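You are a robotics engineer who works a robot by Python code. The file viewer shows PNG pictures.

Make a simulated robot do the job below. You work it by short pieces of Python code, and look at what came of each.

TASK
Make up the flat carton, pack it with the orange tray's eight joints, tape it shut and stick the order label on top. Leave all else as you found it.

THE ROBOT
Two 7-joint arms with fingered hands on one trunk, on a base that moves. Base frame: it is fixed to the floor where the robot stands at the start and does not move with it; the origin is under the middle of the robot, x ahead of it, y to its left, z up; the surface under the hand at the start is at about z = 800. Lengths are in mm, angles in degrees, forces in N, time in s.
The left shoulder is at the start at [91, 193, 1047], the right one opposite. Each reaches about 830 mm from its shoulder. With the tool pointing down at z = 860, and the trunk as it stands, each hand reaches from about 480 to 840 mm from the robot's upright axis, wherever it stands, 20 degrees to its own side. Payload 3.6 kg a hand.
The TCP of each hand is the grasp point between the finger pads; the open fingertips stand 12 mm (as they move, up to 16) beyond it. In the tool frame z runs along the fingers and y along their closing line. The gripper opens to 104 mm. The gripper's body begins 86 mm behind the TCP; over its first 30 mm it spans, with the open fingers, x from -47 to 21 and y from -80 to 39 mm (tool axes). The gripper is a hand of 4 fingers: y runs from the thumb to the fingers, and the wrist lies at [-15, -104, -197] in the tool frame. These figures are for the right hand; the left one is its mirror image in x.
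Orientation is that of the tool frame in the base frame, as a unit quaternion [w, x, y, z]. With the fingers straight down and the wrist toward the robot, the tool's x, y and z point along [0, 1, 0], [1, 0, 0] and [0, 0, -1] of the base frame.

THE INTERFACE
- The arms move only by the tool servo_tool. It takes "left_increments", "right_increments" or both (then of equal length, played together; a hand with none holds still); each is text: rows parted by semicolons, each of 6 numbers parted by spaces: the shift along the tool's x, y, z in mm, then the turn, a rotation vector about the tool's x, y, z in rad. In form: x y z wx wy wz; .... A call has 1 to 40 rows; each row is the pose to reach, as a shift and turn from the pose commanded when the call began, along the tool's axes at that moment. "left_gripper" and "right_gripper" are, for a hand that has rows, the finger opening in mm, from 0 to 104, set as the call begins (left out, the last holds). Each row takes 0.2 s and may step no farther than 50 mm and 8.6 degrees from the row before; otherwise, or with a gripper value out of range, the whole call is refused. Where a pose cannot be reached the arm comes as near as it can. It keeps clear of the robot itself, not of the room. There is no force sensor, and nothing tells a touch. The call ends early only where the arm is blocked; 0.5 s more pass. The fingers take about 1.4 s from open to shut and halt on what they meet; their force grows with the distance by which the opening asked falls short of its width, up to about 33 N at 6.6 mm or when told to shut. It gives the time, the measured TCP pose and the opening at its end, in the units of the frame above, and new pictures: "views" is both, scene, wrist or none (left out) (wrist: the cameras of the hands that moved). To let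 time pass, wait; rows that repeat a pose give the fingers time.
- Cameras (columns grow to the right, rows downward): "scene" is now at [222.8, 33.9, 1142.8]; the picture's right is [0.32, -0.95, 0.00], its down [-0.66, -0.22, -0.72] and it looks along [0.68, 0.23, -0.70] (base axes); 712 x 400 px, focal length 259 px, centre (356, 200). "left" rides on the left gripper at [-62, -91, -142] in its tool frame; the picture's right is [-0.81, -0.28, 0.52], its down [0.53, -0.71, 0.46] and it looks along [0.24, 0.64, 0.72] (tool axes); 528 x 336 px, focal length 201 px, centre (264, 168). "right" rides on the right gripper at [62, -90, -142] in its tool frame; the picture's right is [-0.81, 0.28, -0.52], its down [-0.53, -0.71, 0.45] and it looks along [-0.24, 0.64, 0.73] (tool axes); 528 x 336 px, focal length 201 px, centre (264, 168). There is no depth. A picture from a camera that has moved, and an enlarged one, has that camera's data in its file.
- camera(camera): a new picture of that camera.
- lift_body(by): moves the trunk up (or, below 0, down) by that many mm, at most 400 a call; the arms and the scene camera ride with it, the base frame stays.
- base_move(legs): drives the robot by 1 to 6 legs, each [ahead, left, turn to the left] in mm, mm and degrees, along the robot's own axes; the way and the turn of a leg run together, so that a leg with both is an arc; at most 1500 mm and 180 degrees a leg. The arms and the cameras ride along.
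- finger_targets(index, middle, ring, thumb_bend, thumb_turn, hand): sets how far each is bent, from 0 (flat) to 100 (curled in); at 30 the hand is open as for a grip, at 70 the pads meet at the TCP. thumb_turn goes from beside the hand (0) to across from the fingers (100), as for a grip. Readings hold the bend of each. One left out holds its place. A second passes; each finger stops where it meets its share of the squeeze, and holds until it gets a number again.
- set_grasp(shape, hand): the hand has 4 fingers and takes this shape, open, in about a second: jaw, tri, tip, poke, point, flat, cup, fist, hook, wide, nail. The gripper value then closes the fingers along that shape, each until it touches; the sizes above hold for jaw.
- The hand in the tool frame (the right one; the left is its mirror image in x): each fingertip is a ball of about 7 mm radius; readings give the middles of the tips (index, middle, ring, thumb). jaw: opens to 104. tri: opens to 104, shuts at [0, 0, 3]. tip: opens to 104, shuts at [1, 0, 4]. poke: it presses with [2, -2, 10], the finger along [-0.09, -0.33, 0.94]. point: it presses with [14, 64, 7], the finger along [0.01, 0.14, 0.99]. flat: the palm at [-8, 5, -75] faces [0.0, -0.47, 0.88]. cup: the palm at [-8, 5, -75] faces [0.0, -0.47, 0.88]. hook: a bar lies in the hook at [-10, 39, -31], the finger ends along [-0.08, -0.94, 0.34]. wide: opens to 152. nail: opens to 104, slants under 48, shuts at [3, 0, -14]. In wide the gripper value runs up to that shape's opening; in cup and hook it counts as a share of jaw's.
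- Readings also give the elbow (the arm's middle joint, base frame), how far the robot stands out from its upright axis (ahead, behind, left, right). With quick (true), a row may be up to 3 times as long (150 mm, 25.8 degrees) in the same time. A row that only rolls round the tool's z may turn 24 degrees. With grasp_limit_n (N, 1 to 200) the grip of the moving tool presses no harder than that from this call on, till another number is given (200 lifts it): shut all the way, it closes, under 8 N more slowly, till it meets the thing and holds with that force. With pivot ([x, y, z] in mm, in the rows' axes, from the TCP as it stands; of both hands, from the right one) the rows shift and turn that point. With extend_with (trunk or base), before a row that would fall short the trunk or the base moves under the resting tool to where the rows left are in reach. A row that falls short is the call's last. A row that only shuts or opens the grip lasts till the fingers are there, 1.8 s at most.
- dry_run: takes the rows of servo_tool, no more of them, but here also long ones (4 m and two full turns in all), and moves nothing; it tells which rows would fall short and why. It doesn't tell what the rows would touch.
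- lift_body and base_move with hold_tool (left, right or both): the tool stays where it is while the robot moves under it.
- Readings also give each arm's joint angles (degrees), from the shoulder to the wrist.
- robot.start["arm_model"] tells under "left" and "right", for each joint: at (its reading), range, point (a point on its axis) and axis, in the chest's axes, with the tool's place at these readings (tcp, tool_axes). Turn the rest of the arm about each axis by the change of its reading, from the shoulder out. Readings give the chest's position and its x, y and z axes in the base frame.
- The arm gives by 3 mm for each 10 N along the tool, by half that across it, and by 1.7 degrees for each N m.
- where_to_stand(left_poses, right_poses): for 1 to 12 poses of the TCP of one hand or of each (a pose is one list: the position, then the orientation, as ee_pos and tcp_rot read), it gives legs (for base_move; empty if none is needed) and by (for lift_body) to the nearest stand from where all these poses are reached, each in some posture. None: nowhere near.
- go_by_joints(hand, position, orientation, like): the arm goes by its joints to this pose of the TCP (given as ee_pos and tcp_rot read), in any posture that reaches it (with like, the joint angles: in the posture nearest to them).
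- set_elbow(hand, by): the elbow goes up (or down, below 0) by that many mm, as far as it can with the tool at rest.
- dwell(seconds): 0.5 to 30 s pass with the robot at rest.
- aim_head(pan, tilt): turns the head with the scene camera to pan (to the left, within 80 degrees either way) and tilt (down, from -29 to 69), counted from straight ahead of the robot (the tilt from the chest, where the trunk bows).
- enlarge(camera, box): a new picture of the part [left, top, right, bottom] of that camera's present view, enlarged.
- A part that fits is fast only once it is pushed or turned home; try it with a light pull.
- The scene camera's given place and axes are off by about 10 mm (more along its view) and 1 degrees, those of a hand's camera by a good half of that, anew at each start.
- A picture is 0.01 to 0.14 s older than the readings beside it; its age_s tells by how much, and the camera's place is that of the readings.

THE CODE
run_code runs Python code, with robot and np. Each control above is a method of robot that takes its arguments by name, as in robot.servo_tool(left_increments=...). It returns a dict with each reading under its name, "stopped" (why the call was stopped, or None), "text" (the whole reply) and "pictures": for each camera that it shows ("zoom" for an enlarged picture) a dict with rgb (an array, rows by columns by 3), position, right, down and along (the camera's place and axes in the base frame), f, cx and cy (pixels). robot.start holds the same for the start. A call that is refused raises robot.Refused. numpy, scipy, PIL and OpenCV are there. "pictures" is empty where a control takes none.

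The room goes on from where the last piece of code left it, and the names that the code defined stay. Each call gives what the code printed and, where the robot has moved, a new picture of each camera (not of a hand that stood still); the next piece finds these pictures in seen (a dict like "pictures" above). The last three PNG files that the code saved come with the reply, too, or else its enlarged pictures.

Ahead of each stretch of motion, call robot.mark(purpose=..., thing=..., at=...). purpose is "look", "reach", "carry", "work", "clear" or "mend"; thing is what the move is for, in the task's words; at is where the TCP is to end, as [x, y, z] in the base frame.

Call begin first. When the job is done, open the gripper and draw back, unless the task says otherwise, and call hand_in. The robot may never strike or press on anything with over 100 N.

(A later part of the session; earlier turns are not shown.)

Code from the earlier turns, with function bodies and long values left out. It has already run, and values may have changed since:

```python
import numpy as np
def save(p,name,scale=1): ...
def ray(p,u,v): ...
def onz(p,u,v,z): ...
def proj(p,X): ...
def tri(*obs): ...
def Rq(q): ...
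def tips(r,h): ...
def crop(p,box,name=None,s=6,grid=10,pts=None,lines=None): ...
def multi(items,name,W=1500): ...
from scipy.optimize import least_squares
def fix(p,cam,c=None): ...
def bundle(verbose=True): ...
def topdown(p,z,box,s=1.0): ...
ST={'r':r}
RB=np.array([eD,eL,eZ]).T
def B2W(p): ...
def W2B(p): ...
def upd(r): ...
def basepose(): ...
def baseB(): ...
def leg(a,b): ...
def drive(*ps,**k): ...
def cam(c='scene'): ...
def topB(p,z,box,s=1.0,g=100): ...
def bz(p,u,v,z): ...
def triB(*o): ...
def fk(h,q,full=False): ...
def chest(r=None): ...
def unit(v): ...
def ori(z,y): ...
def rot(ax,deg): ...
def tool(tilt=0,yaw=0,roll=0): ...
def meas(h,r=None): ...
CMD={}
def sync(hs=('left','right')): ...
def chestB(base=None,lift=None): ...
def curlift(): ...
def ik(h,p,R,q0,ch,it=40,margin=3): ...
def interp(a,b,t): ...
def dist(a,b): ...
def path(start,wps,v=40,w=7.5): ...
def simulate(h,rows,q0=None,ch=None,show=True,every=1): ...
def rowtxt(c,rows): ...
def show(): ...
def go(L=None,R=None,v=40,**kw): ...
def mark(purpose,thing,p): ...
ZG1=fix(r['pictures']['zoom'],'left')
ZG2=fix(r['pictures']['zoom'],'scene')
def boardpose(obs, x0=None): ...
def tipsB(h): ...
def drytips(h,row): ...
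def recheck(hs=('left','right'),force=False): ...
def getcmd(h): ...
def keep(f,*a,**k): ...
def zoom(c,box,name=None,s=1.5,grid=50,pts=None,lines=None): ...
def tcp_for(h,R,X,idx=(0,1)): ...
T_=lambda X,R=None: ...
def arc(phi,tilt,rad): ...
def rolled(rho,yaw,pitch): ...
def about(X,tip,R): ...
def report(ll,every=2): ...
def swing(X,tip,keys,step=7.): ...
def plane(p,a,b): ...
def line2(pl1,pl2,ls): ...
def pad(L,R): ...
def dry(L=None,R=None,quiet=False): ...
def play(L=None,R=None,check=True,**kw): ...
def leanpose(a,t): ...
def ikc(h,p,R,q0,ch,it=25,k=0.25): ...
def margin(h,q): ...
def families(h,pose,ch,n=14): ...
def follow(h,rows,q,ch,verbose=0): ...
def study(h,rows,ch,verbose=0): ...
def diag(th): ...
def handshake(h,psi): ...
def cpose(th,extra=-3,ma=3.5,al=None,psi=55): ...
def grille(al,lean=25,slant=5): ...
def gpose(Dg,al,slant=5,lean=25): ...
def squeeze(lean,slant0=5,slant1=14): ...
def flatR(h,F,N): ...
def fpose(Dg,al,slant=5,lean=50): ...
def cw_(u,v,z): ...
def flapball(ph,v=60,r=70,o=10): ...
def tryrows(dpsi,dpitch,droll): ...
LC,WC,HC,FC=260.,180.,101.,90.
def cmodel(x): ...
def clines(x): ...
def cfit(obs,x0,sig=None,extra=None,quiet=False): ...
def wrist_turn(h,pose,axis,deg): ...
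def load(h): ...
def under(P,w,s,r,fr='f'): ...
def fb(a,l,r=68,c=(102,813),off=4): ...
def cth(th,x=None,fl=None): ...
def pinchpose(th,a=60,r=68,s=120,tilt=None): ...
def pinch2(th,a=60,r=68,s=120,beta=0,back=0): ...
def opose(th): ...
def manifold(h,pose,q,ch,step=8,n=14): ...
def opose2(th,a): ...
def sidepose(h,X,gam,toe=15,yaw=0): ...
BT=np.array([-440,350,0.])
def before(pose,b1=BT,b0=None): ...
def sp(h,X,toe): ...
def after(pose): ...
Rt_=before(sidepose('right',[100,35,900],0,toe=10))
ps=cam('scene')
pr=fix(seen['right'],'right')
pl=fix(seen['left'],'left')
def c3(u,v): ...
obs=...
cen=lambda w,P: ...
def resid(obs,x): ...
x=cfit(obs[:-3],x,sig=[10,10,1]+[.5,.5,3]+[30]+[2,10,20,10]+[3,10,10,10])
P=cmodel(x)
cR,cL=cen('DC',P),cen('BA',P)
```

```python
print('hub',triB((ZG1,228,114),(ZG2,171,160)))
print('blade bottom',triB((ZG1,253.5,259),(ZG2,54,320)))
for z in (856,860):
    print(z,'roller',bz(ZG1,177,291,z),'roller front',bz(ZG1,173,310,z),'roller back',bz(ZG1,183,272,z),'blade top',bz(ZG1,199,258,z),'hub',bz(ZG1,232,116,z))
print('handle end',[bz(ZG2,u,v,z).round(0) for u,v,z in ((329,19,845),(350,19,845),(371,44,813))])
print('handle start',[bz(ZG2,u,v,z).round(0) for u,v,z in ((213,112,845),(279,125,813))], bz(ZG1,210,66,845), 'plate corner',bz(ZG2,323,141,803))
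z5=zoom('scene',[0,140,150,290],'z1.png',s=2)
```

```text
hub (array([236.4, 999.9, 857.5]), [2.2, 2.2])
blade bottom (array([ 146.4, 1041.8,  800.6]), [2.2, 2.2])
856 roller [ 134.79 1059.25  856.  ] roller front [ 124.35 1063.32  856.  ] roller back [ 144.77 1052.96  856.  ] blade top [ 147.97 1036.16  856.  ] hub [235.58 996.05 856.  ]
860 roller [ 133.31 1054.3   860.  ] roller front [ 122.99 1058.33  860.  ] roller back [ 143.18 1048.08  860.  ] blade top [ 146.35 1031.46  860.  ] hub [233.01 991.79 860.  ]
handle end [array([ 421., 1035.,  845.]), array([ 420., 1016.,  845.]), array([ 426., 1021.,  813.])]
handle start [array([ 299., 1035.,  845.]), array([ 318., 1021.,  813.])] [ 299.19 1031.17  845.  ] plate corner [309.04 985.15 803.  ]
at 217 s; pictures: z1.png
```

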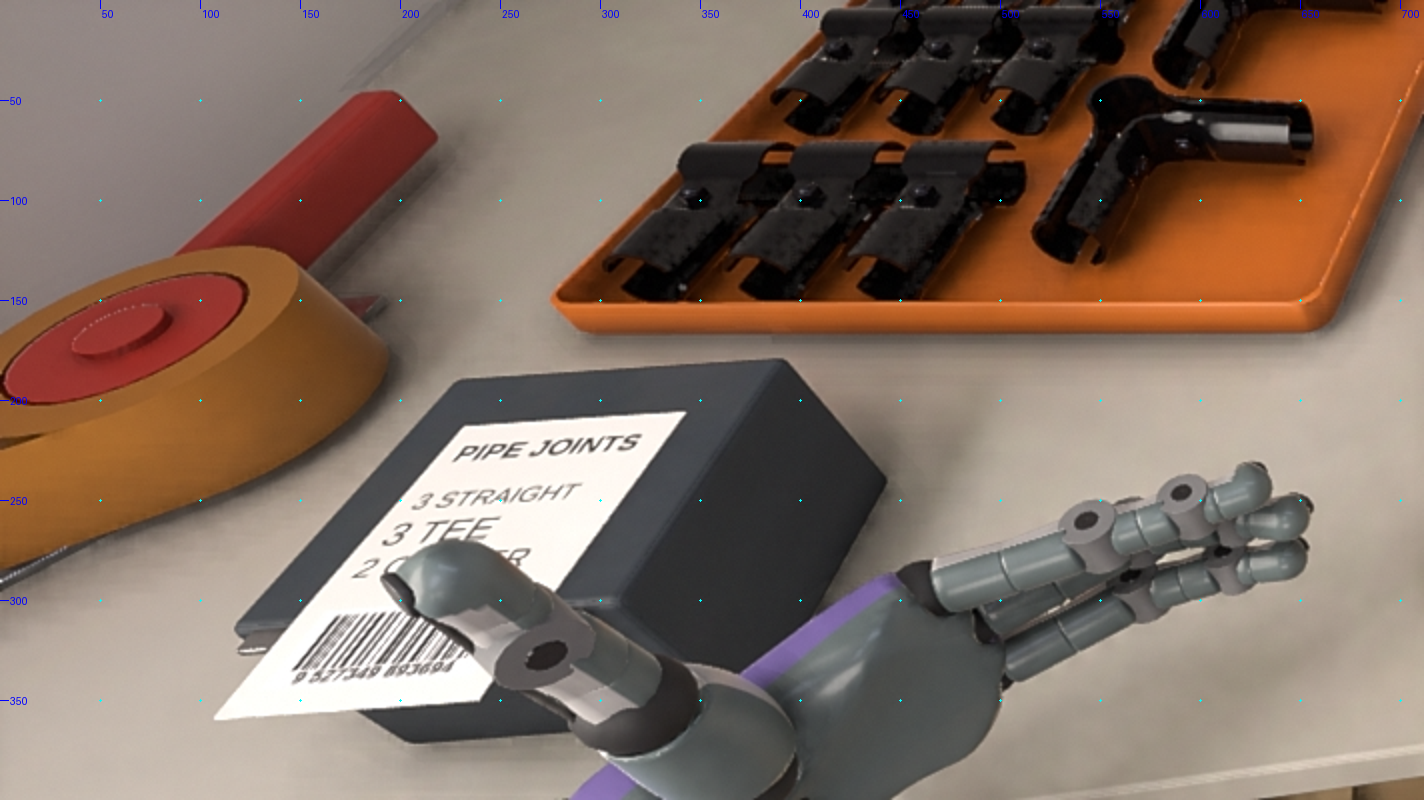

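```python
TM={'right':np.array([-11,75.8,0.4]),'left':np.array([11.3,75.8,0.4])}
def both(c,half,g,toe=15,yaw=0):
    u=rot([0,0,1],yaw)@np.array([0,1,0.]); c=np.array(c,float)
    return sidepose('left',c+half*u,g,toe,yaw),sidepose('right',c-half*u,g,toe,yaw)
c0=(cR+cL)/2+[-3,0,0]; yw=x[5]
Lw=[sidepose('left',[105,460,891],0,28),both(c0,158,0,yaw=yw)[0],both(c0,143,0,yaw=yw)[0]+(8,),both(c0+[0,8,0],122,0,yaw=yw)[0]+(7,)]
Rw=[sidepose('right',[120,70,891],0,14),both(c0,158,0,yaw=yw)[1],both(c0,143,0,yaw=yw)[1]+(8,),both(c0+[0,8,0],122,0,yaw=yw)[1]+(7,)]
def sync2(La,Ra,v=40):
    "both hands through paired waypoints, in step"
    L=[];R=[];a=CMD['left'];b=CMD['right']
    for l,r in zip(La,Ra):
        n=max(len(path(a,[l],v=v)),len(path(b,[r],v=v)))
        L+=[interp(a,l[:2],(i+1)/n) for i in range(n)]; R+=[interp(b,r[:2],(i+1)/n) for i in range(n)]; a=l[:2]; b=r[:2]
    return L,R
Lr,Rr_=sync2(Lw,Rw)
c1=c0+[0,8,0]; cE=np.array([135,320,942.])
turn=[both(c1+[0,0,12],122,0,yaw=yw)]
for g in np.arange(6,91,7):
    f=g/90; c=c1+(cE-c1)*f; c[2]=801+141*np.sin(np.radians(g))+90*np.cos(np.radians(g))+18
    turn.append(both(c,122,g,yaw=yw*(1-f)))
print(dry(Lr+[t[0] for t in turn],Rr_+[t[1] for t in turn]))
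play(L=Lr,R=Rr_)
show(); print(tipsB('left'),tipsB('right'),load('left'),load('right'))
```

```text
every row is in reach
True
left [ 60.85 376.25 899.9 ] off [ 2.98 10.99  1.97] 3.1 deg w 153.5 q [ 27.  16. -13. 120.  56. -25.  52.] elb [-363.  623.  810.]
right [ 65.81 147.83 899.8 ] off [ 3.49 -7.85  1.59] 3.1 deg w 159.3 q [  24.   30.   10.  108.  -74.   40. -160.] elb [-372.   -1.  846.]
base [-445.42  349.8    -0.1 ] lift 70.0 t 220.2
[[ 129.84  401.66  909.96]
 [ 132.92  399.21  889.28]
 [ 127.02  400.99  871.09]
 [   0.68  446.   1008.19]] [[ 140.77  118.27  903.62]
 [ 146.49  123.23  889.25]
 [ 136.19  122.47  871.77]
 [   8.75   77.12 1007.6 ]] [ 0.47 -0.6   1.64] [-0.12 -0.28 -1.83]
at 220 s; pictures: scene, right, left
```

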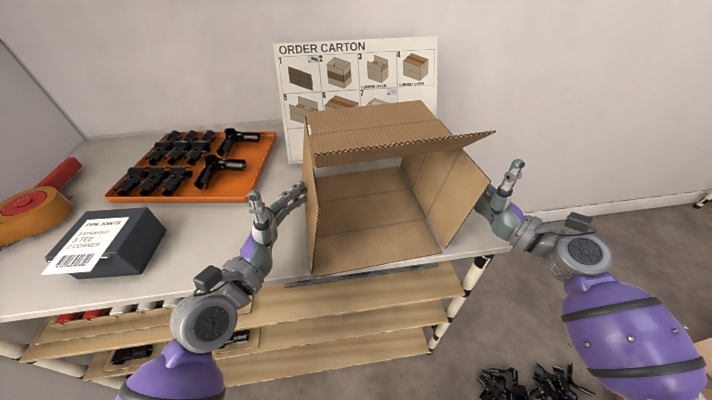

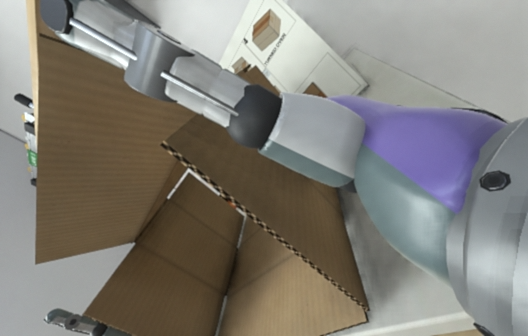

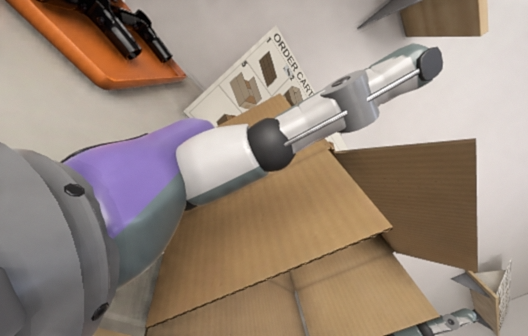

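```python
mark('carry','carton sleeve: stand it on its flaps',both(cE,122,90)[1][0])
play(L=[t[0] for t in turn],R=[t[1] for t in turn])
show(); print(tipsB('left'),tipsB('right'),load('left'),load('right'))
```

```text
left [ 148.42  433.82 1031.9 ] off [ 2.12  8.62 -2.02] 2.7 deg w 152.5 q [  98.   27.  -28.   78.   85. -108.  132.] elb [ -93.  669. 1022.]
right [ 147.09  205.47 1030.6 ] off [ 1.09 -9.32 -3.32] 2.5 deg w 161.8 q [102.  38. -38.  74. -84. 104. -55.] elb [-117.  -19. 1049.]
base [-445.42  349.8    -0.1 ] lift 70.0 t 223.5
[[ 155.57  456.12  964.49]
 [ 142.12  457.62  955.11]
 [ 129.14  462.07  962.15]
 [ 256.95  506.41 1088.14]] [[ 147.11  170.64  953.52]
 [ 133.08  181.91  952.39]
 [ 116.71  183.64  962.54]
 [ 255.44  135.02 1086.96]] [1.58 0.16 0.06] [-1.44  0.11  0.07]
at 224 s; pictures: scene, right, left
```

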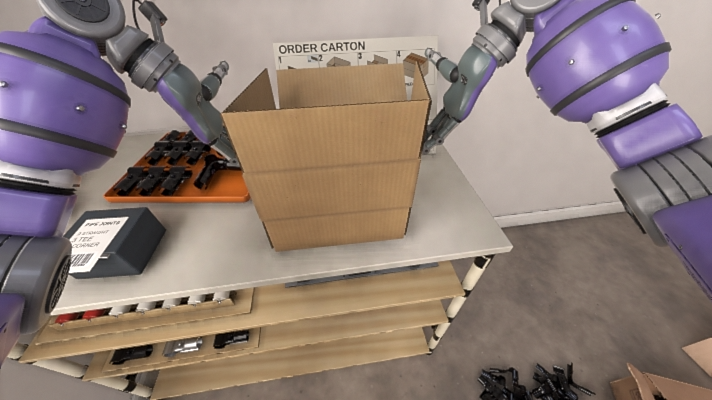

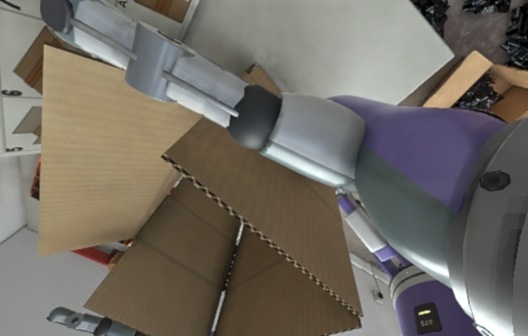

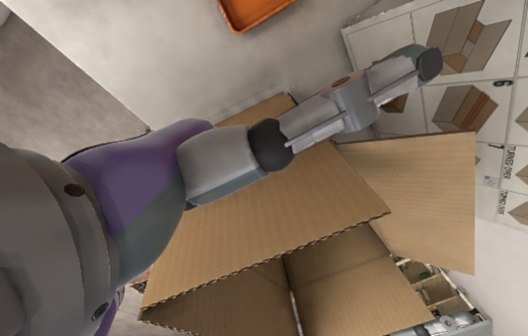

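```python
pr=fix(seen['right'],'right'); pl=fix(seen['left'],'left')
zs=zoom('scene',[130,40,530,265],'z1.png')
x1=x.copy(); x1[:3]=[45,450,1005]; x1[3:6]=[0,90,0]; x1[6]=82
ps=fix(seen['scene'],'scene')
obs=[(ps,'ADfA',223,111),(ps,'ADfD',428,99),(ps,'ADrA',273,251),(ps,'ADrD',406,238),(ps,'BAfB',267,68),(ps,'DCfC',415,56),(ps,'CBfB',277,70),(pr,'DCfC',164,156),(pr,'DCfD',360,315),(pr,'CBfC',43,46),(pr,'CBfB',40,255),(pr,'BAfB',85,305),(pl,'BAfB',390,212),(pl,'BAfA',143,307),(pl,'CBfB',475,132),(pl,'CBfC',473,274)]
xu=cfit(obs,x1,sig=[50]*3+[20]*3+[20]+[5,5,10,5]+[3]*4); print(resid(obs,xu)); P=cmodel(xu)
print({k:P[k].round(0) for k in ['Af','Bf','Cf','Df','ADrA','ADrD','CBrB','CBrC','CBfB','CBfC']})
crop(zs,(0,0,712,400),'z1.png',1.5,50,lines=clines(xu))
```

```text
pos [  57.52  466.61 1001.63] rot [ 1.25 90.87 -0.91] theta 79.0 front [  3.  -1. -46.   2.] rear [-1. -0. -3. -1.] res mm 8.9
[('ADfA', [3.0, 5.0]), ('ADfD', [-4.0, 2.0]), ('ADrA', [8.0, 2.0]), ('ADrD', [-6.0, 0.0]), ('BAfB', [4.0, 1.0]), ('DCfC', [4.0, 9.0]), ('CBfB', [1.0, 5.0]), ('DCfC', [-4.0, 0.0]), ('DCfD', [-1.0, 4.0]), ('CBfC', [3.0, -0.0]), ('CBfB', [-0.0, 3.0]), ('BAfB', [-6.0, 4.0]), ('BAfB', [3.0, 1.0]), ('BAfA', [-2.0, 3.0]), ('CBfB', [-3.0, -4.0]), ('CBfC', [3.0, 2.0])]
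{'Af': array([  58.,  467., 1002.]), 'Bf': array([233., 428., 999.]), 'Cf': array([227., 168., 998.]), 'Df': array([  51.,  207., 1001.]), 'ADrA': array([ 53., 464., 811.]), 'ADrD': array([ 46., 211., 810.]), 'CBrB': array([234., 425., 808.]), 'CBrC': array([228., 172., 807.]), 'CBfB': array([ 299.,  423., 1061.]), 'CBfC': array([ 293.,  170., 1060.])}
at 226 s; pictures: z1.png
```

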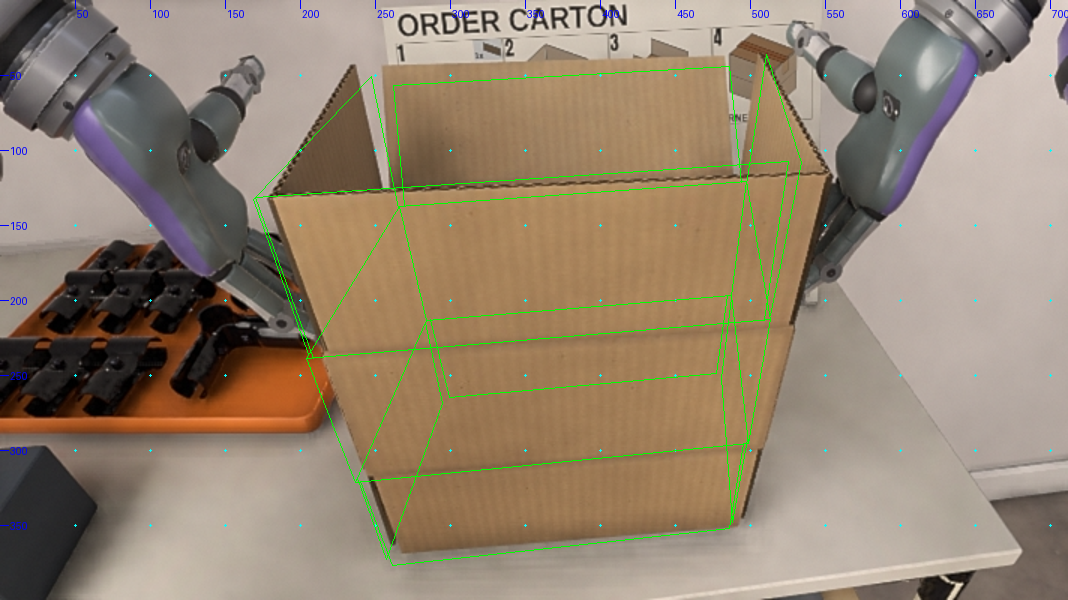

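```python
zs=zoom('scene',[130,40,530,265],'z1.png'); pr=cam('right'); pl=cam('left')
crop(pr,(0,0,528,336),'z2.png',2,50); crop(pl,(0,0,528,336),'z3.png',2,50)
```

```text
at 226 s; pictures: z1.png, z2.png, z3.png
```

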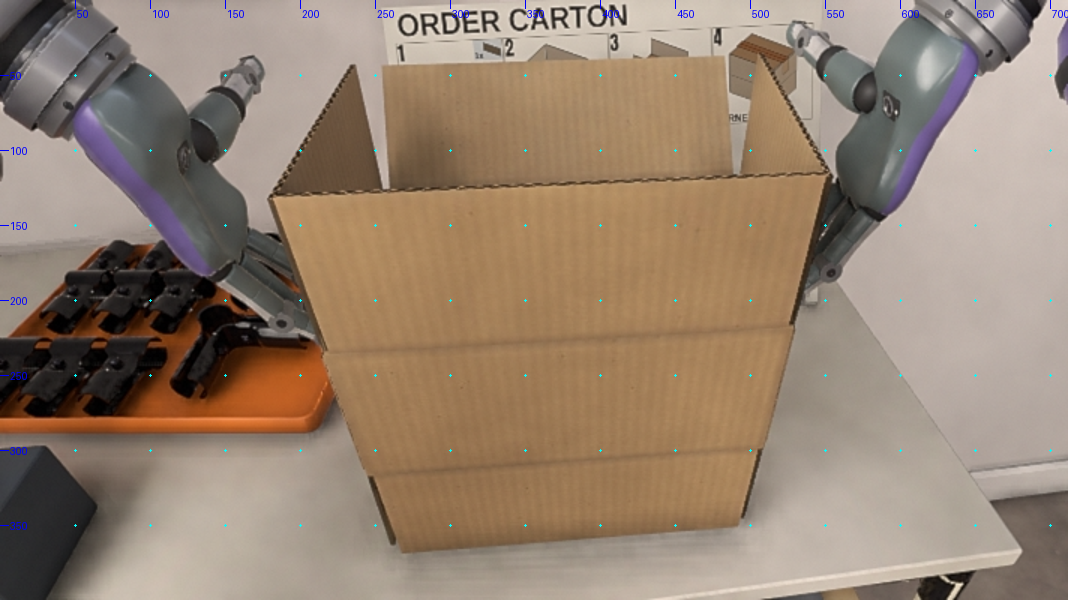

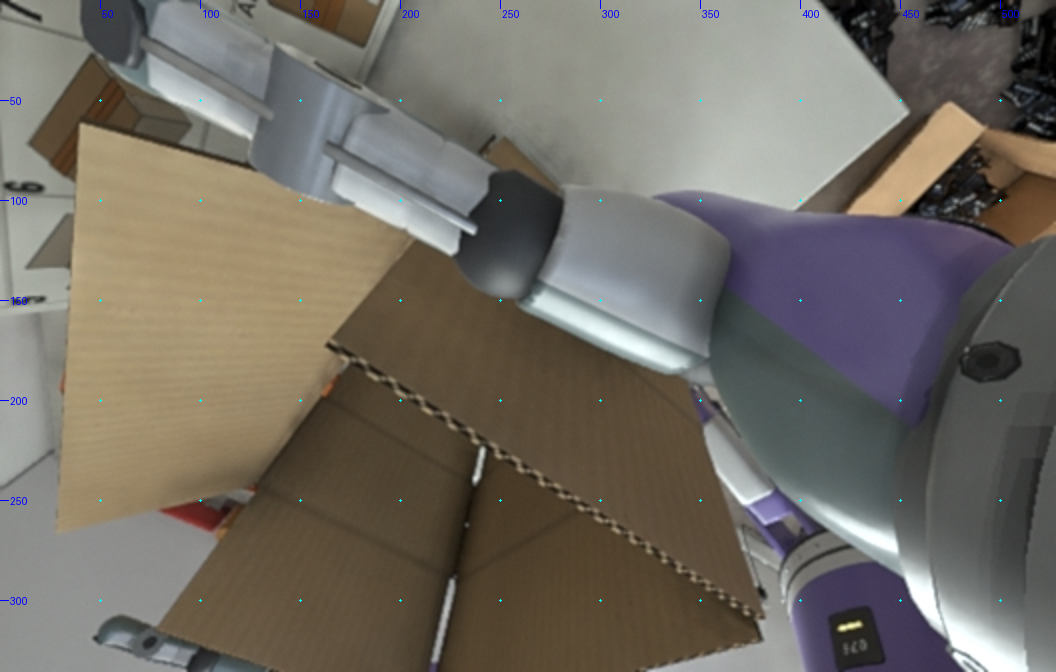

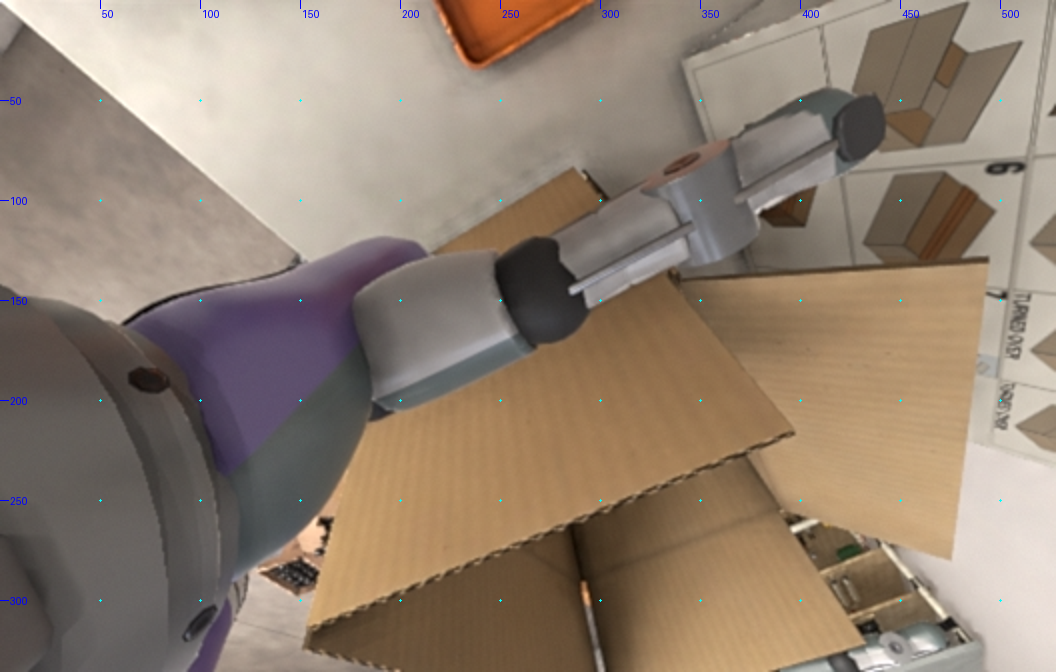

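```python
def Z(p,s,L): return [(p,k,u/s,v/s) for k,u,v in L]
obs=Z(zs,1.5,[('ADfA',277,196),('ADfD',826,174),('ADrA',402,552),('ADrD',737,526),('BAfB',353,65),('DCfC',763,54),('CBfB',383,66),('CBfC',723,57),('Af',324,353),('Df',794,325),('Ar',368,476),('Dr',762,449),('BArA',393,544),('DCrD',744,518)])
obs+=Z(pr,2,[('DCfC',327,344),('DCfD',762,617),('ADfD',761,640),('CBfC',80,123),('CBfB',57,531),('Af',454,577),('Ar',484,447),('Bf',255,487),('DCrC',492,137)])
obs+=Z(pl,2,[('BAfB',793,433),('BAfA',309,628),('ADfA',305,647),('CBfB',988,259),('CBfC',951,558),('Bf',676,276),('Df',585,581),('Cf',783,512),('BArB',575,168)])
xu=cfit(obs,xu,sig=[50]*3+[20]*3+[20]+[5,5,10,5]+[3]*4); print(resid(obs,xu)); P=cmodel(xu)
def dimfit(obs,x0):
    global LC,WC,HC,FC
    old=(LC,WC,HC,FC); cams=[]
    for o in obs:
        if not any(o[0] is c for c in cams): cams.append(o[0])
    def f(y):
        global LC,WC,HC,FC
        LC,WC,HC,FC=y[15:19]; P=cmodel(y[:15]); o=[]
        for p,k,u,v in obs:
            i=[j for j,c in enumerate(cams) if c is p][0]; X=B2W(P[k])-y[19+3*i:22+3*i]
            o+=list((proj(p,X)-[u,v])*np.linalg.norm(X-p['position'])/p['f']/1.5)
        return np.r_[o,(y[:15]-x0)/np.array([50]*3+[20]*4+[5]*8),y[19:]/3]
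    s=least_squares(f,np.r_[x0,old,np.zeros(3*len(cams))]); LC,WC,HC,FC=old
    print('dims',s.x[15:19],'cam shifts',(s.x[19:].reshape(-1,3)@RB).round(1),'res',1.5*np.abs(s.fun[:2*len(obs)]).max()); return s.x
y=dimfit(obs,xu); print(y[:15])
print({k:P[k].round(0) for k in ['Af','Bf','Cf','Df','ADrA','ADrD','CBrB','CBrC','CBfB','CBfC']})
```

```text
pos [ 58.52 453.23 999.46] rot [ 2.73 87.8  -1.24] theta 86.5 front [ -1.  -1. -47.  -0.] rear [-1.  2. -3. -3.] res mm 35.1
[('ADfA', [4.0, 7.0]), ('ADfD', [-0.0, 5.0]), ('ADrA', [6.0, 1.0]), ('ADrD', [2.0, -1.0]), ('BAfB', [2.0, 0.0]), ('DCfC', [0.0, -2.0]), ('CBfB', [2.0, 5.0]), ('CBfC', [3.0, 3.0]), ('Af', [5.0, 3.0]), ('Df', [-0.0, 3.0]), ('Ar', [6.0, -1.0]), ('Dr', [1.0, -2.0]), ('BArA', [5.0, 2.0]), ('DCrD', [-4.0, 1.0]), ('DCfC', [-2.0, 2.0]), ('DCfD', [2.0, 3.0]), ('ADfD', [-1.0, -5.0]), ('CBfC', [-0.0, -0.0]), ('CBfB', [-1.0, 2.0]), ('Af', [-1.0, 2.0]), ('Ar', [-11.0, 35.0]), ('Bf', [-5.0, -0.0]), ('DCrC', [4.0, -2.0]), ('BAfB', [1.0, -0.0]), ('BAfA', [-1.0, -1.0]), ('ADfA', [1.0, -7.0]), ('CBfB', [-3.0, -2.0]), ('CBfC', [2.0, 2.0]), ('Bf', [-1.0, -2.0]), ('Df', [-1.0, 2.0]), ('Cf', [4.0, -1.0]), ('BArB', [1.0, -5.0])]
dims [254.19 173.69 111.54  88.36] cam shifts [[ 5.5 -2.3 -4.1]
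 [-3.3  5.   3. ]
 [-2.3 -2.7  1. ]] res 20.47248463652296
[  60.47  449.85 1004.35    2.78   87.74   -1.29   86.89   -3.15   -1.84  -48.23   -0.73    0.03    2.31   -2.61   -2.63]
{'Af': array([ 59., 453., 999.]), 'Bf': array([ 237.,  434., 1006.]), 'Cf': array([ 226.,  175., 1001.]), 'Df': array([ 47., 194., 995.]), 'ADrA': array([ 63., 453., 809.]), 'ADrD': array([ 52., 200., 804.]), 'CBrB': array([249., 434., 815.]), 'CBrC': array([238., 181., 811.]), 'CBfB': array([ 301.,  427., 1070.]), 'CBfC': array([ 290.,  174., 1065.])}
at 226 s; pictures: none, as the robot has not moved
```

```python
obs=[o for o in obs if not (o[0] is pr and o[1]=='Ar')]
y=dimfit(obs,xu); print(y[:15])
xu=cfit(obs,xu,sig=[50]*3+[20]*3+[20]+[5,5,10,5]+[3]*4); P=cmodel(xu)
print({k:P[k].round(0) for k in ['Af','Bf','Cf','Df','ADrA','ADrD','CBrB','CBrC','CBfB','CBfC']})
upd(robot.dwell(seconds=0.5)) if False else None
print(LC,WC,HC,FC)
```

```text
dims [258.46 178.57  97.56  91.02] cam shifts [[ 2.6 -1.3 -2.6]
 [-1.5 -0.   1.7]
 [-1.1  1.3  0.9]] res 5.702355430464984
[  57.64  453.17 1001.78    2.89   88.26   -0.91   86.35   -2.07   -1.94  -46.94   -0.89   -1.23    1.01   -2.61   -2.23]
pos [  58.07  454.38 1002.08] rot [ 2.89 88.33 -0.82] theta 86.1 front [ -1.  -2. -47.  -1.] rear [-1.  1. -3. -2.] res mm 5.6
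{'Af': array([  58.,  454., 1002.]), 'Bf': array([ 237.,  435., 1007.]), 'Cf': array([ 226.,  175., 1001.]), 'Df': array([ 47., 195., 996.]), 'ADrA': array([ 62., 455., 811.]), 'ADrD': array([ 52., 203., 805.]), 'CBrB': array([246., 435., 816.]), 'CBrC': array([236., 183., 810.]), 'CBfB': array([ 300.,  427., 1070.]), 'CBfC': array([ 290.,  174., 1064.])}
260.0 180.0 101.0 90.0
at 226 s; pictures: none, as the robot has not moved
```

```python
cN=np.array([135,320,959.]); print(CMD['right'][0]-both(cN,122,90)[1][0])
seq=[both(cN+[0,0,-6],122,90.8),both(cN+[0,0,-12],122,91.5),both(cN+[0,0,-13],130,91.5),both(cN+[0,0,-13],139,91.5),both(cN+[0,0,-12],150,90),both(cN+[0,0,-8],162,88)]
play(L=[t[0] for t in seq],R=[t[1] for t in seq])
mark('reach','bottom short flaps',both([140,318,1065],155,80)[1][0])
keep(robot.lift_body,by=125)
show(); print(tipsB('left')[1],tipsB('right')[1])
zs=zoom('scene',[170,130,540,338],'z1.png')
```

```text
[0. 0. 1.]
  cmd of right changed by [-1.6   0.44  1.02] 0.3 deg
left [ 144.41  465.33 1149.8 ] off [ 0.12  0.27 -1.16] 0.1 deg w 153.3 q [  87.   27.  -26.   68.   83. -106.  121.] elb [-123.  671. 1153.]
right [ 145.4   174.47 1149.3 ] off [ 1.6  -0.44 -1.02] 0.3 deg w 162.6 q [ 94.  40. -44.  63. -80.  99. -67.] elb [-145.  -27. 1192.]
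base [-445.42  349.8    -0.1 ] lift 195.0 t 229.8
[ 135.56  482.65 1076.07] [ 133.56  165.21 1087.26]
at 230 s; pictures: scene, right, left, z1.png
```

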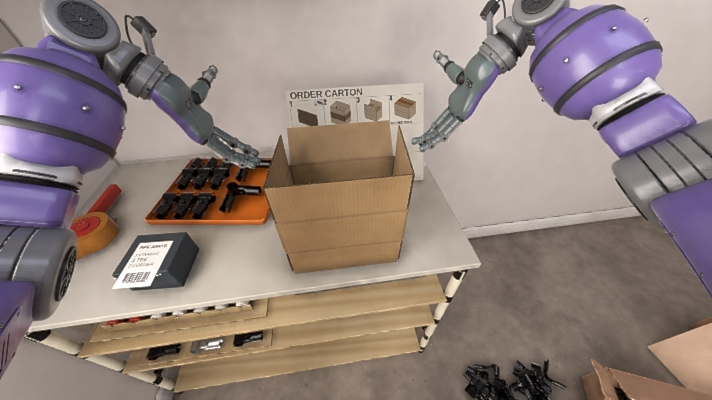

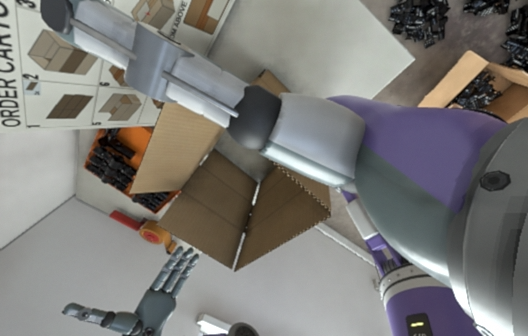

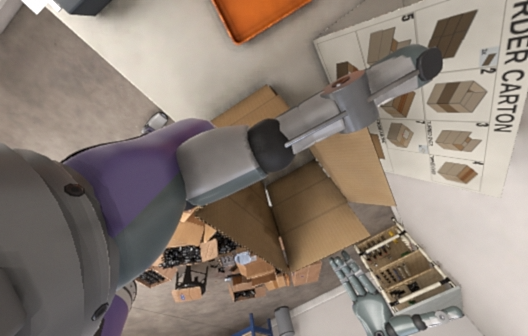

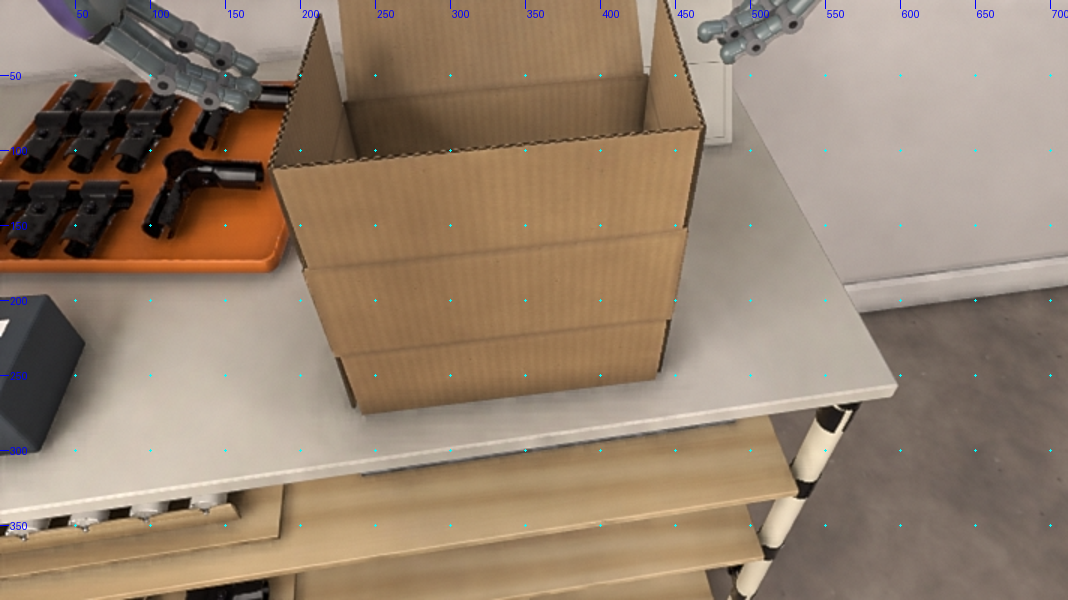

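```python
pr=fix(seen['right'],'right'); pl=fix(seen['left'],'left'); ps=fix(seen['scene'],'scene')
print(ST['r']['right_fingertips'],ST['r']['right_bend']); print(ST['r']['left_fingertips'],ST['r']['left_bend'])
obs=Z(zs,1.5,[('ADfA',275,169),('ADfD',700,127),('ADrA',363,414),('ADrD',655,379),('BAfB',319,14),('Af',304,270),('Df',686,228),('Ar',336,357),('Dr',669,320),('BArA',354,407),('DCrD',661,372),('Bf',345,102),('Cf',648,74)])
obs+=Z(ps,1,[('CBfB',287,127.5),('CBfC',389,120.5),('DCfC',399,124.5)])+Z(pr,1,[('DCfD',330,213),('ADfA',236,270),('CBfB',132,192),('Bf',179,190)])+Z(pl,1,[('ADfD',289,272),('CBfC',392,206),('DCfC',367,227)])
x1=xu.copy(); x1[2]=992; x1[3:6]=[0,90,0]
def upright(P): return [(P[k][2]-801)/1.0 for k in ('ADrA','ADrD','CBrB','CBrC')]
xu=cfit(obs,x1,sig=[50]*3+[20]*3+[20]+[5,5,10,5]+[3]*4,extra=upright); print(resid(obs,xu)); P=cmodel(xu)
print({k:P[k].round(0) for k in ['Af','Bf','Cf','Df','ADrA','ADrD','CBrB','CBrC','CBfB','CBfC','ADfA','BAfA']})
```

```text
[[-1.5, 83.3, -12.2], [-14.0, 62.1, 4.7], [-28.5, 74.3, -4.7], [108.0, -35.7, -83.3]] [11.0, 28.0, 20.0, 22.0, 3.0]
[[-7.5, 72.5, -4.3], [11.4, 75.4, -0.1], [29.0, 73.0, -5.5], [-108.4, -34.9, -85.1]] [21.0, 20.0, 20.0, 24.0, 2.0]
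pos [ 43.34 456.63 990.85] rot [ 1.15 90.05 -0.77] theta 85.4 front [ -1.   3. -45.  -1.] rear [ 0. -1. -7. -3.] res mm 14.6
[('ADfA', [2.0, 0.0]), ('ADfD', [0.0, 2.0]), ('ADrA', [0.0, -0.0]), ('ADrD', [-0.0, 1.0]), ('BAfB', [-0.0, -2.0]), ('Af', [3.0, -1.0]), ('Df', [0.0, 1.0]), ('Ar', [2.0, -2.0]), ('Dr', [1.0, -2.0]), ('BArA', [0.0, 4.0]), ('DCrD', [-1.0, 3.0]), ('Bf', [-0.0, 3.0]), ('Cf', [0.0, 5.0]), ('CBfB', [1.0, 5.0]), ('CBfC', [2.0, 3.0]), ('DCfC', [-6.0, 2.0]), ('DCfD', [-4.0, 1.0]), ('ADfA', [-6.0, 4.0]), ('CBfB', [-5.0, 6.0]), ('Bf', [-0.0, 2.0]), ('ADfD', [-0.0, 3.0]), ('CBfC', [5.0, -1.0]), ('DCfC', [8.0, 15.0])]
{'Af': array([ 43., 457., 991.]), 'Bf': array([222., 438., 991.]), 'Cf': array([217., 178., 990.]), 'Df': array([ 38., 197., 990.]), 'ADrA': array([ 43., 454., 800.]), 'ADrD': array([ 38., 201., 799.]), 'CBrB': array([233., 435., 800.]), 'CBrC': array([228., 182., 799.]), 'CBfB': array([ 286.,  433., 1054.]), 'CBfC': array([ 281.,  180., 1053.]), 'ADfA': array([  43.,  453., 1081.]), 'BAfA': array([  47.,  458., 1081.])}
at 230 s; pictures: none, as the robot has not moved
```

```python
upd(robot.finger_targets(index=20,middle=20,ring=20,hand='right'))
keep(drive,[-365,350,0],hold_tool='both')
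show(); print(ST['r']['right_fingertips'],ST['r']['right_bend'])
def shortpose(h,P,phi,r=66,gam=80,toe=None,off=8.75,top='f'):
    w='BA' if h=='left' else 'DC'; H=(P[w[0]+top]+P[w[1]+top])/2
    t=unit(P['B'+top]-P['A'+top]); n=np.cross(t,[0,0,1.])*(1 if h=='left' else -1); up=np.array([0,0,1.]); a=np.radians(phi)
    X=H+r*(np.sin(a)*n+np.cos(a)*up)+off*(-np.cos(a)*n+np.sin(a)*up)
    return sidepose(h,X,gam,np.interp(phi,[0,60,135],[15,15,-2]) if toe is None else toe,yaw=np.degrees(np.arctan2(t[1],t[0]))*0.5)
phis=[0,12,27,44,62,80,97,113,127,138,141]
Lr=path(CMD['left'],[shortpose('left',P,0,off=22)],v=25); Rr_=path(CMD['right'],[shortpose('right',P,0,off=22)],v=25)
n=max(len(Lr),len(Rr_)); Lr+=[Lr[-1]]*(n-len(Lr)); Rr_+=[Rr_[-1]]*(n-len(Rr_))
Lr+=[shortpose('left',P,f) for f in phis]; Rr_+=[shortpose('right',P,f) for f in phis]
print([(p+R@TM['left']).round(0).tolist() for p,R in Lr]); print(dry(Lr,Rr_))
zs=zoom('scene',[170,130,540,338],'z1.png',lines=clines(xu))
```

```text
legs [[80.4, 0.3, 0.1]] -> base [-363.17  349.54    0.05]
left [ 143.93  465.79 1149.5 ] off [ 0.42 -0.07 -0.67] 0.1 deg w 153.3 q [  75.   34.  -20.   95.   90. -108.  135.] elb [ -86.  709. 1110.]
right [ 142.91  175.17 1148.9 ] off [-0.45  0.11 -1.3 ] 0.2 deg w 154.3 q [ 84.  53. -39.  90. -73.  95. -55.] elb [-122.  -81. 1168.]
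base [-363.17  349.54    0.05] lift 194.0 t 233.3
[[8.6, 73.8, -4.4], [-11.6, 75.7, 1.1], [-28.5, 74.3, -4.7], [108.0, -35.7, -83.3]] [19.0, 20.0, 20.0, 22.0, 3.0]
[[135.0, 476.0, 1066.0], [135.0, 469.0, 1057.0], [134.0, 456.0, 1057.0], [132.0, 442.0, 1057.0], [131.0, 425.0, 1054.0], [129.0, 408.0, 1044.0], [127.0, 394.0, 1029.0], [126.0, 384.0, 1011.0], [126.0, 381.0, 991.0], [126.0, 384.0, 973.0], [127.0, 390.0, 958.0], [128.0, 397.0, 948.0], [128.0, 399.0, 945.0]]
every row is in reach
True
at 233 s; pictures: scene, right, z1.png
```

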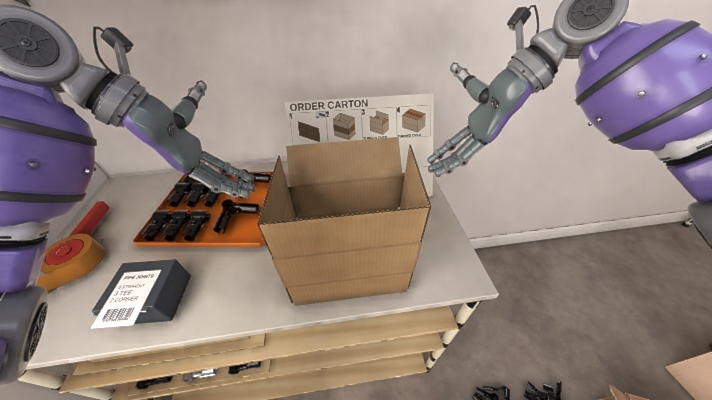

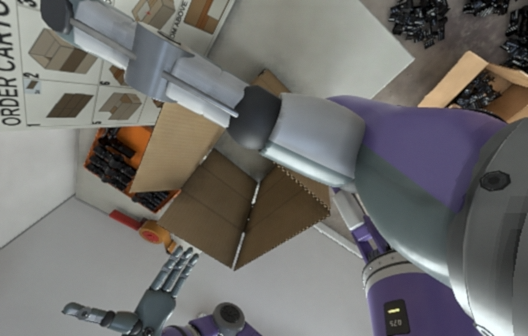

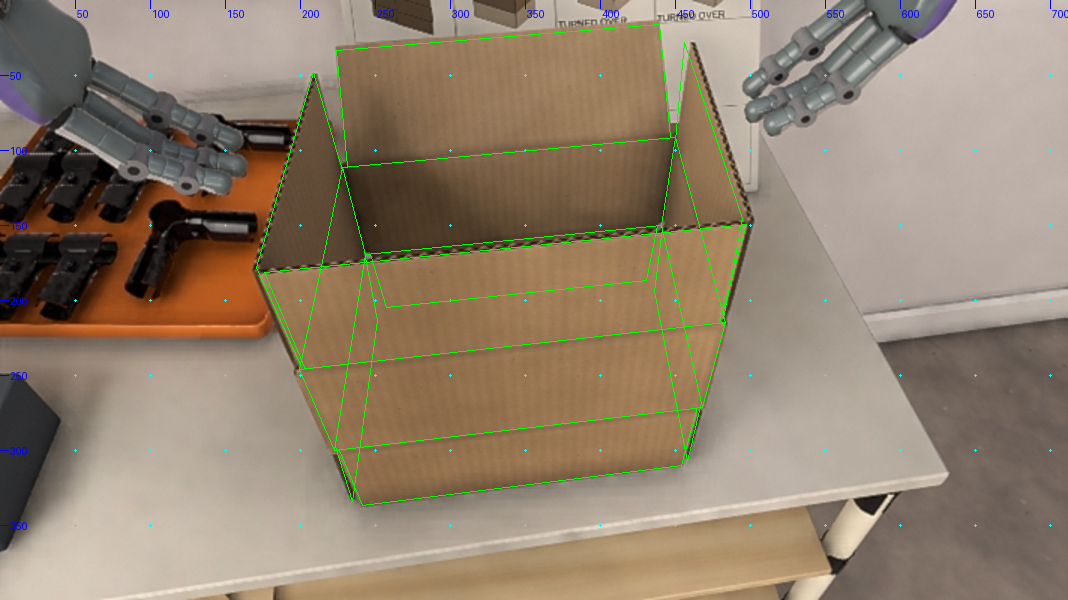

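```python
mark('work','bottom short flaps: fold in',Rr_[-1][0])
play(L=Lr[:-4],R=Rr_[:-4])
show(); print(load('left'),load('right'))
zs=zoom('scene',[200,120,500,289],'z1.png')
```

```text
left [ 124.15  353.34 1062.9 ] off [ 0.57 -0.61 -0.03] 0.3 deg w 153.3 q [ 69.  28. -36. 107.  72. -95. 140.] elb [ -86.  674. 1071.]
right [ 132.16  282.68 1065.8 ] off [-1.89  1.46  4.02] 0.2 deg w 154.3 q [ 77.  47. -48. 109. -96.  80. -38.] elb [-109.  -56. 1135.]
base [-363.49  349.54    0.05] lift 194.0 t 235.7
[-0.1  -0.07 -0.12] [-0.01 -0.11 -0.07]
at 236 s; pictures: scene, right, left, z1.png
```

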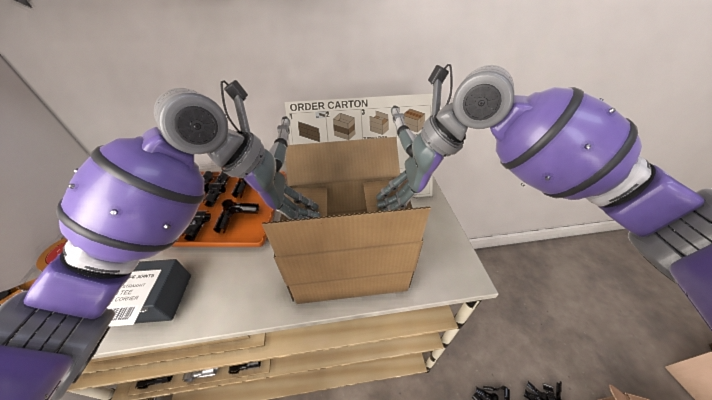

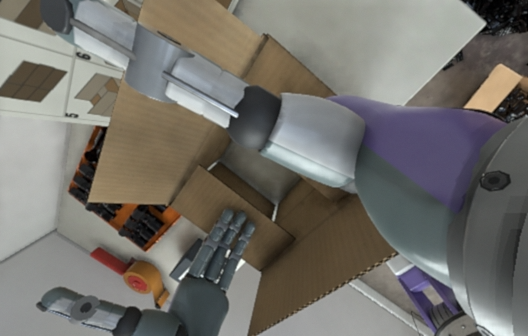

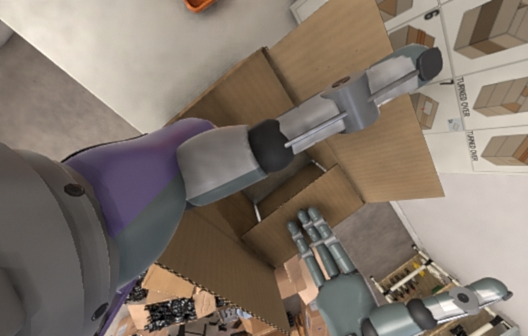

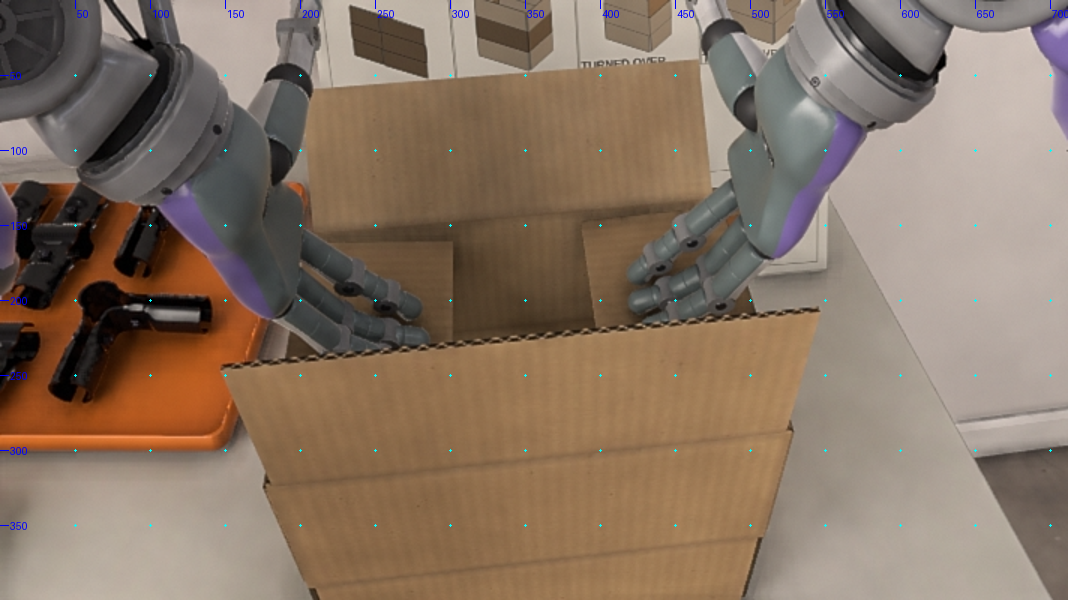

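```python
play(L=Lr[-4:],R=Rr_[-4:],check=False)
show(); print(load('left'),load('right'),tipsB('left')[1],tipsB('right')[1])
zs=zoom('scene',[200,120,500,289],'z1.png'); zr=zoom('right',[130,120,360,266],'z2.png',s=2)
up={h:[shortpose(h,P,f,off=o) for f,o in ((122,10),(100,12),(78,16),(62,22))] for h in ('left','right')}
play(L=up['left'],R=up['right'])
zs=zoom('scene',[200,120,500,289],'z3.png')
```

```text
left [ 124.04  358.09 1012.7 ] off [-1.72 -3.71  1.02] 0.5 deg w 153.3 q [ 68.  28. -42. 107.  64. -96. 140.] elb [ -92.  672. 1065.]
right [ 131.35  278.14 1013.5 ] off [-1.46  4.18  3.27] 0.3 deg w 154.2 q [  77.   45.  -54.  109. -105.   82.  -35.] elb [-109.  -48. 1126.]
base [-363.49  349.54    0.05] lift 194.0 t 237.1
[-0.04 -0.21 -0.24] [-0.1  -0.09 -0.09] [127.32 398.07 944.04] [137.58 235.2  944.15]
at 240 s; pictures: scene, right, left, z1.png, z2.png, z3.png
```

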